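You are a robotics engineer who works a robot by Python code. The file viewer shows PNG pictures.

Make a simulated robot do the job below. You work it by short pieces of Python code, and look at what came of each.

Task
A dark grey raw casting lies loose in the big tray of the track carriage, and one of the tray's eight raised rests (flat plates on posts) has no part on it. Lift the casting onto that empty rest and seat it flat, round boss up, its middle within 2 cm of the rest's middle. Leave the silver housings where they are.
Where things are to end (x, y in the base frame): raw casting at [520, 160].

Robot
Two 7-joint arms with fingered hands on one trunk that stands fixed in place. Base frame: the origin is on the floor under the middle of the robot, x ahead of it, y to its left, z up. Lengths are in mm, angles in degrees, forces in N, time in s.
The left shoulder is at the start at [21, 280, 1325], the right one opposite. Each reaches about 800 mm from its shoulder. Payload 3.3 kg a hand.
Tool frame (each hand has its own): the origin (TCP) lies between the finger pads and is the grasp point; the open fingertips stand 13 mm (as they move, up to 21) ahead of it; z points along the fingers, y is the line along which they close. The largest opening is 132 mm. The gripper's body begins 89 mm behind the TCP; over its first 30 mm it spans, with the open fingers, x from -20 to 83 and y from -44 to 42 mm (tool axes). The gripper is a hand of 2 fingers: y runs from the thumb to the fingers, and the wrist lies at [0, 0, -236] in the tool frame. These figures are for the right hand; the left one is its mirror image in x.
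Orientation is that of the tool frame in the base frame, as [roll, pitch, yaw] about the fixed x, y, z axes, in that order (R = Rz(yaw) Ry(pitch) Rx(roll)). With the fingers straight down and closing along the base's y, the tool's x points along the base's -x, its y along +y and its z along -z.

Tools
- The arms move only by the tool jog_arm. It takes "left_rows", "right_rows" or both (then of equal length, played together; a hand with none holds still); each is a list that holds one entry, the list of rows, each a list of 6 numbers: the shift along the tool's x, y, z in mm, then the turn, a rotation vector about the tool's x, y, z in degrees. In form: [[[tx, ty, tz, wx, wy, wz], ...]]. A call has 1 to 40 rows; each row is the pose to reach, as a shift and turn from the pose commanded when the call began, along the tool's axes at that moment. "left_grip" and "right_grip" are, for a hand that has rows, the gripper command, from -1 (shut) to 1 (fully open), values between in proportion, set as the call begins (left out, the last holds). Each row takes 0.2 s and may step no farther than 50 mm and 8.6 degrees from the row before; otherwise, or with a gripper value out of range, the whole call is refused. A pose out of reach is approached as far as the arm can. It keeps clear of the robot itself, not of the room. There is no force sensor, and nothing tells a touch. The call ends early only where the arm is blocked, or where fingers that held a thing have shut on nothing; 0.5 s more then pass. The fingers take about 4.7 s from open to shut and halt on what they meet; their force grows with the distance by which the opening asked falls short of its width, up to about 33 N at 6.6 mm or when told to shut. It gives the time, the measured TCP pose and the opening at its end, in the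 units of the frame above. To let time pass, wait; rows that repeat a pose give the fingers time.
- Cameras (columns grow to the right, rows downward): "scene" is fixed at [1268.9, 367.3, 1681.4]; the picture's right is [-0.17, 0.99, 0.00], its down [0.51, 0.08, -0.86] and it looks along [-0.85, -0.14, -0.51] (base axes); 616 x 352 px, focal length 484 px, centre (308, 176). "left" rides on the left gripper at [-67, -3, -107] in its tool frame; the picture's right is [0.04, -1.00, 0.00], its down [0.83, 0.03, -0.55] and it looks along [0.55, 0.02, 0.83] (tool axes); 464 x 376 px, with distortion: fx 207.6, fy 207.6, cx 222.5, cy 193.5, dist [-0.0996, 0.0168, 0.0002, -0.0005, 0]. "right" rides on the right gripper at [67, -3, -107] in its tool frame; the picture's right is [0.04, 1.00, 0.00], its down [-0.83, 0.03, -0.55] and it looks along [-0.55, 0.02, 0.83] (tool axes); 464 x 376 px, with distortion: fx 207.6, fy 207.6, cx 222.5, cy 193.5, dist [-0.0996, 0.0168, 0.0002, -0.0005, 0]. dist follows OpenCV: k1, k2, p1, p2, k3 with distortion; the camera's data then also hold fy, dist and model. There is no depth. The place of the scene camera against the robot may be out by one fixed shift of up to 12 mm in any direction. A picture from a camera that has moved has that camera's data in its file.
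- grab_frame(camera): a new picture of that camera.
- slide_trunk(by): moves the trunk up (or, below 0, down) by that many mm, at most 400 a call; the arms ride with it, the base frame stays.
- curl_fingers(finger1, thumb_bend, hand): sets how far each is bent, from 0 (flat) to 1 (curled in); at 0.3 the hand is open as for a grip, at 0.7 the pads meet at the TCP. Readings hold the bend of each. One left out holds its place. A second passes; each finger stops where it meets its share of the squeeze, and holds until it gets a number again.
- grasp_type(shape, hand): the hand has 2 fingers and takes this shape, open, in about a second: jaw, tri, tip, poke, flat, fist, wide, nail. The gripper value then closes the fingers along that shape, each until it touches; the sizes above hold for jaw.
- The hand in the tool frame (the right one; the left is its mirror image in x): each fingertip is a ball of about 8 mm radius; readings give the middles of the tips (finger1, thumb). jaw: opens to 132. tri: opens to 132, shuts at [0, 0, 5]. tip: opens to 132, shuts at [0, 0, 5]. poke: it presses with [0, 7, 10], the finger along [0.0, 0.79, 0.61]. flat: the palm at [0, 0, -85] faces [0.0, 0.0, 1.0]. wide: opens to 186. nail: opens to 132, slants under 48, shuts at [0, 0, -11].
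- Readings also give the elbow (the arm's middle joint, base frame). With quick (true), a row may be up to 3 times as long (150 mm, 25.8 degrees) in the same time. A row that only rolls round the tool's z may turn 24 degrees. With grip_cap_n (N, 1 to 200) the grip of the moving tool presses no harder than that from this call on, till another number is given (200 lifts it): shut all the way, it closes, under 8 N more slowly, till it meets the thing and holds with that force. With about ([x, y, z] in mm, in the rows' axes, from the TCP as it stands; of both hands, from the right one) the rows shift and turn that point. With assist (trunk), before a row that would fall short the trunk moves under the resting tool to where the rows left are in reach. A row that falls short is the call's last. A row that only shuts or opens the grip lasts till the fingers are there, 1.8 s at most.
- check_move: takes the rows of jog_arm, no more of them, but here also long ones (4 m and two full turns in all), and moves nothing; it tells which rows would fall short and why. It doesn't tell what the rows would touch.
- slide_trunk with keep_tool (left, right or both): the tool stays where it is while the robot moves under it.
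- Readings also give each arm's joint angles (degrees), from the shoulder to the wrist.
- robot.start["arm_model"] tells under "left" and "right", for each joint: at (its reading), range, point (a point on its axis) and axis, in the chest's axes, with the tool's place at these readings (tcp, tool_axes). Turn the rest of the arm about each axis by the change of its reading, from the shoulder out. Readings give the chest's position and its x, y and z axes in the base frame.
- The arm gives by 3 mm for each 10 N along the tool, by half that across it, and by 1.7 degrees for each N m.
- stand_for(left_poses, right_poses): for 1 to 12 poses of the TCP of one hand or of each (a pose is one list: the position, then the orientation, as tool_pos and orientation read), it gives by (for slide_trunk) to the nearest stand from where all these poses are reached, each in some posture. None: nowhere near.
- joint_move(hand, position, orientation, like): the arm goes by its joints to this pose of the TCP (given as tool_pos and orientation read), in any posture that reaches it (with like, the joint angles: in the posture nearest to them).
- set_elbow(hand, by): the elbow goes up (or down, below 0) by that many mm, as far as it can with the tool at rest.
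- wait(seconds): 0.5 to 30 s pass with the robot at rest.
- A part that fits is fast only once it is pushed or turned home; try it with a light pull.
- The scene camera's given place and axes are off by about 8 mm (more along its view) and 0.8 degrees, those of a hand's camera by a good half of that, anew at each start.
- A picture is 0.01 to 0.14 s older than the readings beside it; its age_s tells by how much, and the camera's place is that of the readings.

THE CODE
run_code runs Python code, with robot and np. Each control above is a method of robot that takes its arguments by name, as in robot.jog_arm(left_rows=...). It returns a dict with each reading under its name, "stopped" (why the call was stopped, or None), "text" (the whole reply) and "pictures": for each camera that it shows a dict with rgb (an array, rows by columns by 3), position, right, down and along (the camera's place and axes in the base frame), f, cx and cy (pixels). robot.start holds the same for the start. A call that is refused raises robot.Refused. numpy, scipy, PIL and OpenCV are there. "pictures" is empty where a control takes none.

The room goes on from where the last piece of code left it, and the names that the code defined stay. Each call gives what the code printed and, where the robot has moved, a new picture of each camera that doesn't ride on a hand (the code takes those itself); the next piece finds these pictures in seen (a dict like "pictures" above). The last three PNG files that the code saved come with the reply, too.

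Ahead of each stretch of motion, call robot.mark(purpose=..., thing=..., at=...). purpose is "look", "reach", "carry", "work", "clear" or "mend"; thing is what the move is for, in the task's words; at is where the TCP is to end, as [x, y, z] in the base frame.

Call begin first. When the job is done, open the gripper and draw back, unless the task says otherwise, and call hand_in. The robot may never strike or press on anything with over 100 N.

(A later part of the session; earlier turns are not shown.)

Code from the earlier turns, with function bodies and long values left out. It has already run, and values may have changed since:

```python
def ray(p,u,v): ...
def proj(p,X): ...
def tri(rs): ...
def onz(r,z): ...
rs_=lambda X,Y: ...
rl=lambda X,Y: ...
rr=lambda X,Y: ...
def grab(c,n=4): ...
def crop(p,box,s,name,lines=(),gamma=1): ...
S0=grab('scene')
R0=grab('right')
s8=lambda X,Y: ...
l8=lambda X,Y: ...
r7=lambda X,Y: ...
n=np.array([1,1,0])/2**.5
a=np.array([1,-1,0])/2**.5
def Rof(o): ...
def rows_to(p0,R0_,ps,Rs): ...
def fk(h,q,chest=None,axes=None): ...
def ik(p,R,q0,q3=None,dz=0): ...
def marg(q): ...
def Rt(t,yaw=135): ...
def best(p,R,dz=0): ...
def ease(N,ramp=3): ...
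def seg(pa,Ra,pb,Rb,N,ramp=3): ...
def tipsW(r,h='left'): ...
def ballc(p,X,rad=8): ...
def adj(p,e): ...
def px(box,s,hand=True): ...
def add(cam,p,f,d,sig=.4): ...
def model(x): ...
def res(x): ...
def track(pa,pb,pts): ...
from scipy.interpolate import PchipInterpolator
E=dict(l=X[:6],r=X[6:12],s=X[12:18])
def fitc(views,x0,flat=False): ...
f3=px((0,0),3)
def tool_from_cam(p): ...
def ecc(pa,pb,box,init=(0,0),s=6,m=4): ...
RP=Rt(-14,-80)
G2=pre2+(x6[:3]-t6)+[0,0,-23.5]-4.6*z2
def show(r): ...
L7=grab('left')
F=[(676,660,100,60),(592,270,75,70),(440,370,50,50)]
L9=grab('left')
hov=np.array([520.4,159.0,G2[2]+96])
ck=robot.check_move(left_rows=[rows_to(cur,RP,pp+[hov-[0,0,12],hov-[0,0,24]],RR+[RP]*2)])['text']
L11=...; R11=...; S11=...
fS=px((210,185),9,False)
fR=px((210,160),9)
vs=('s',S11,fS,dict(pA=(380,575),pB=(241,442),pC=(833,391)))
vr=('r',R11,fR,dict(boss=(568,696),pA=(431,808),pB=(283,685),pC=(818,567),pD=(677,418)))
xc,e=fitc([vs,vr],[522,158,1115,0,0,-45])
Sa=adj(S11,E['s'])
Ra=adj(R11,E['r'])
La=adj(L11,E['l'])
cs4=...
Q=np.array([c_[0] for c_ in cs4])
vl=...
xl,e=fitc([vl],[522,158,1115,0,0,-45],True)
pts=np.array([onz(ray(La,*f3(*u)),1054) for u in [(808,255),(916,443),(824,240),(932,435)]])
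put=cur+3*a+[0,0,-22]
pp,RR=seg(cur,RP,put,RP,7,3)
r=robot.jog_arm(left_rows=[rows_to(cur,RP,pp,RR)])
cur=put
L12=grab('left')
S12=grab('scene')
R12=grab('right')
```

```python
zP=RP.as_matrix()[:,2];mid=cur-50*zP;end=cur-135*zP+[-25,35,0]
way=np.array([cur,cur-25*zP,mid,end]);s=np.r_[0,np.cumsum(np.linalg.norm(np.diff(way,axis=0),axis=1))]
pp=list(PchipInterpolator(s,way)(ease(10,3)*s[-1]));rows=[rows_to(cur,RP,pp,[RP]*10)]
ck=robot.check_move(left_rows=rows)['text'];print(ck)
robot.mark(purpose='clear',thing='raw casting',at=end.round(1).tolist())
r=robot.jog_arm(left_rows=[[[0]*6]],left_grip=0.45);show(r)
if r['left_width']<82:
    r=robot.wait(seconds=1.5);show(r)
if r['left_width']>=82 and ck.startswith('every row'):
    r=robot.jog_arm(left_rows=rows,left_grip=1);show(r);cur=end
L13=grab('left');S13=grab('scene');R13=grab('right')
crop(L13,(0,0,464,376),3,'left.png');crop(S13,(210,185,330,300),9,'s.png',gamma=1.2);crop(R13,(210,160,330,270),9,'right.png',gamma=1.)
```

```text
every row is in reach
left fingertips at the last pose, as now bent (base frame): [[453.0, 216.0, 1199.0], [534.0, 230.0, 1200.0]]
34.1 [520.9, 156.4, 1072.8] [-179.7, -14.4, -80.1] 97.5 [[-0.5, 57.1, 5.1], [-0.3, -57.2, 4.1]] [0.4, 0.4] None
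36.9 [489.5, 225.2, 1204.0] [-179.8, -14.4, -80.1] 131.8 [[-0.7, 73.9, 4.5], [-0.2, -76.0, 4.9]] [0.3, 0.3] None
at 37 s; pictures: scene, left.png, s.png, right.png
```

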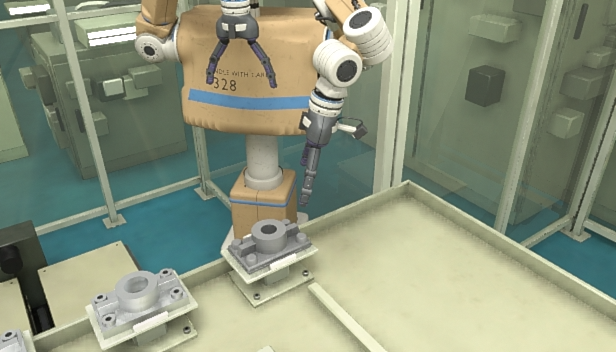

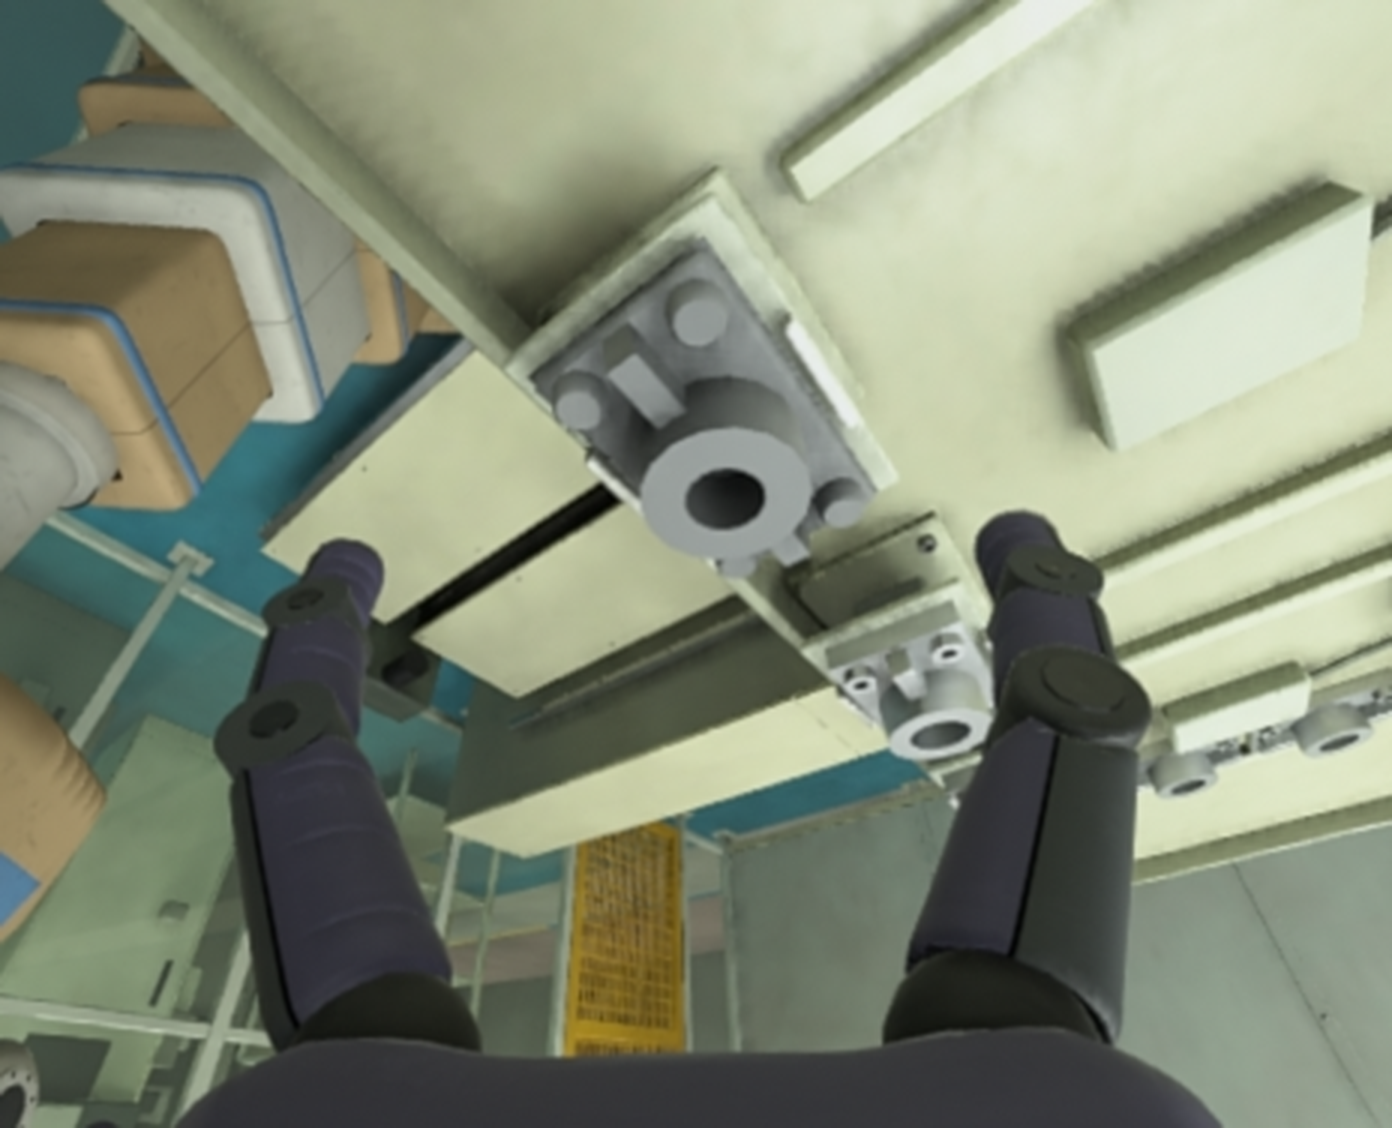

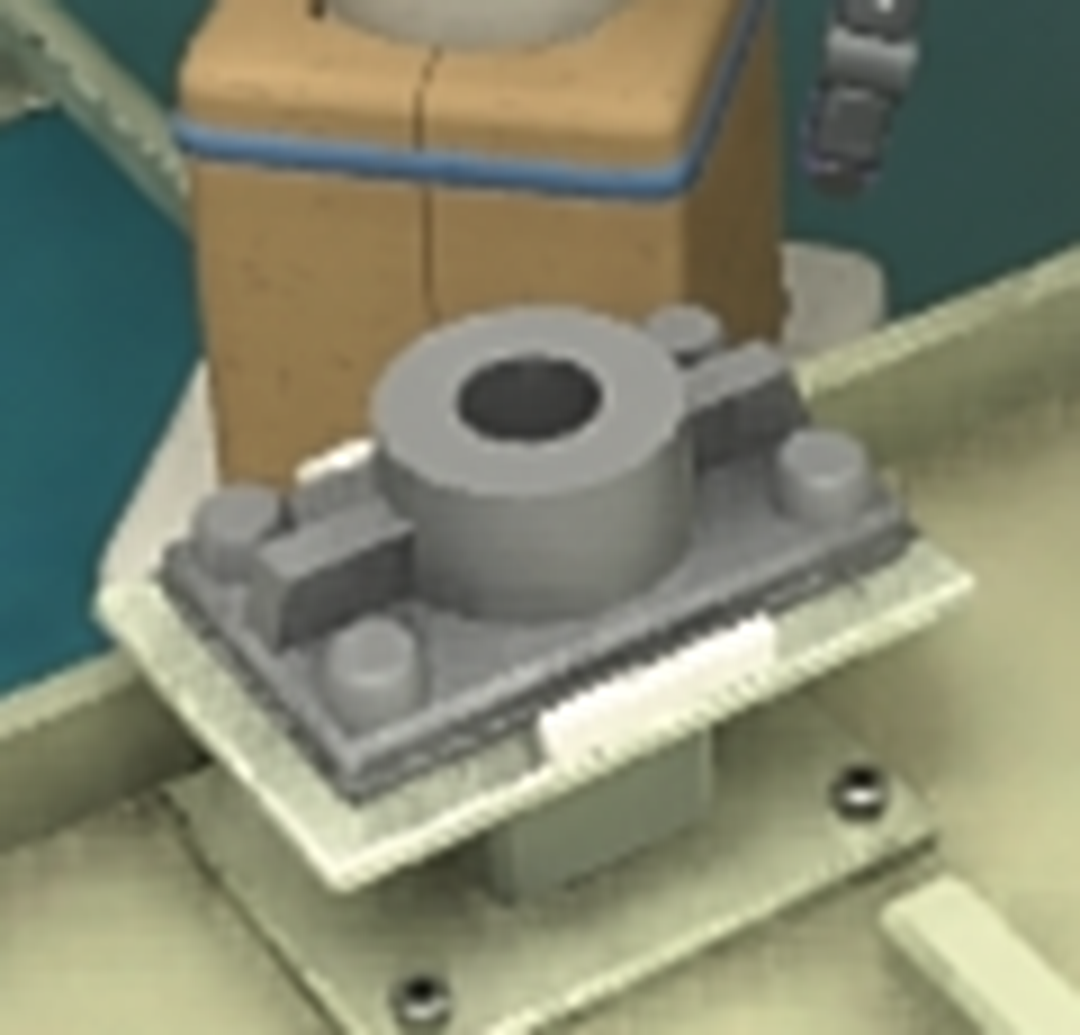

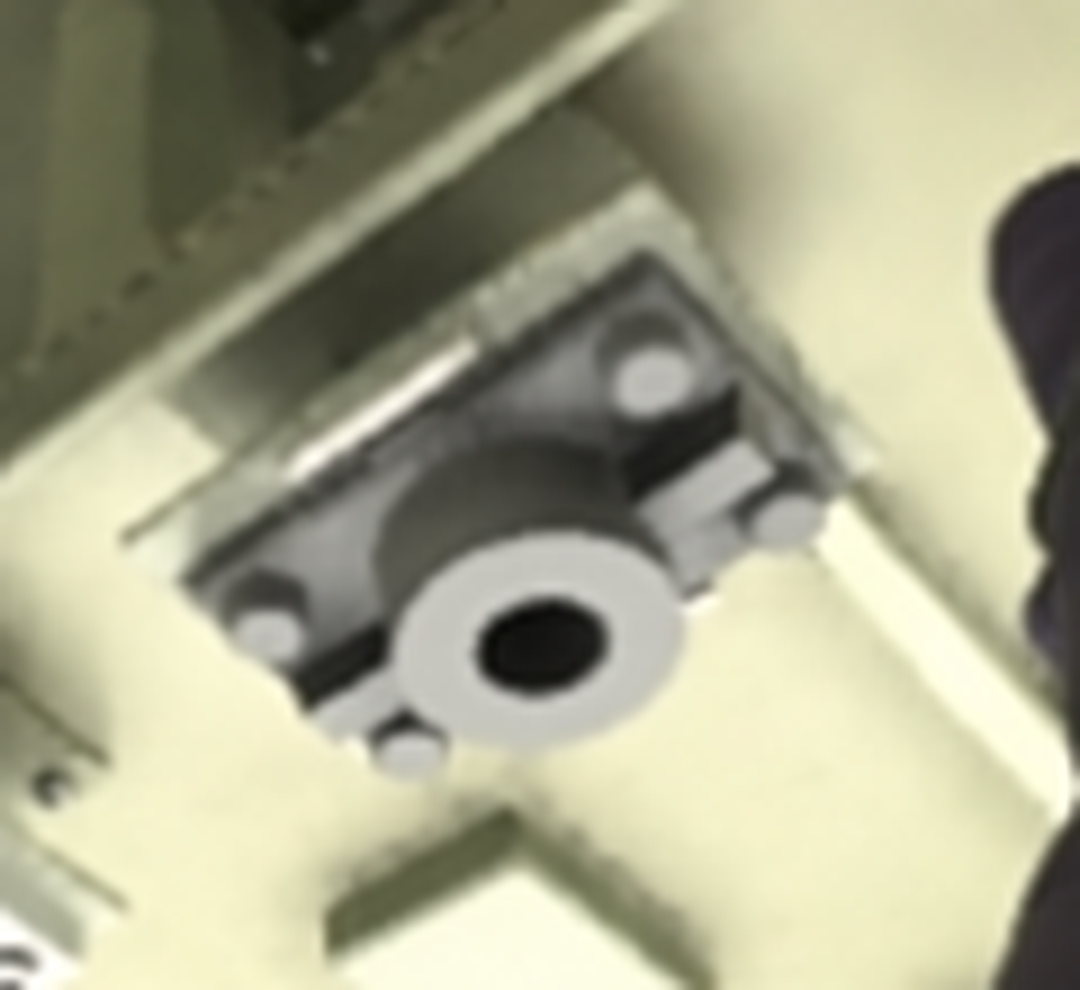

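```python
vs=('s',S13,fS,dict(boss=(530,398),pA=(372,646),pB=(236,514),pC=(823,459),pD=(683,327)))
vr=('r',R13,fR,dict(boss=(542,646),pA=(410,754),pB=(268,635),pC=(785,521),pD=(650,380)))
vl=('l',L13,f3,dict(boss=(725,498),pA=(841,510),pC=(698,320),pD=(578,409)))
xf,e=fitc([vs,vr,vl],[522,158,1095,0,0,-45]);print(xf,e,xf[:3]-Q.mean(0))
print(ecc(S0,S13,(90,268,195,335)),ecc(R0,R13,(165,250,218,290)))
```

```text
[ 522.85  158.06 1097.56   -0.46   -0.23  -44.9 ] 0.33 [-0.35  0.68 53.93]
(array([0., 0.]), 1.0) (array([0.  , 0.33]), 0.98)
at 37 s; pictures: none, as the robot has not moved
```

Request:
hand_in()

```text
Handed in.
```

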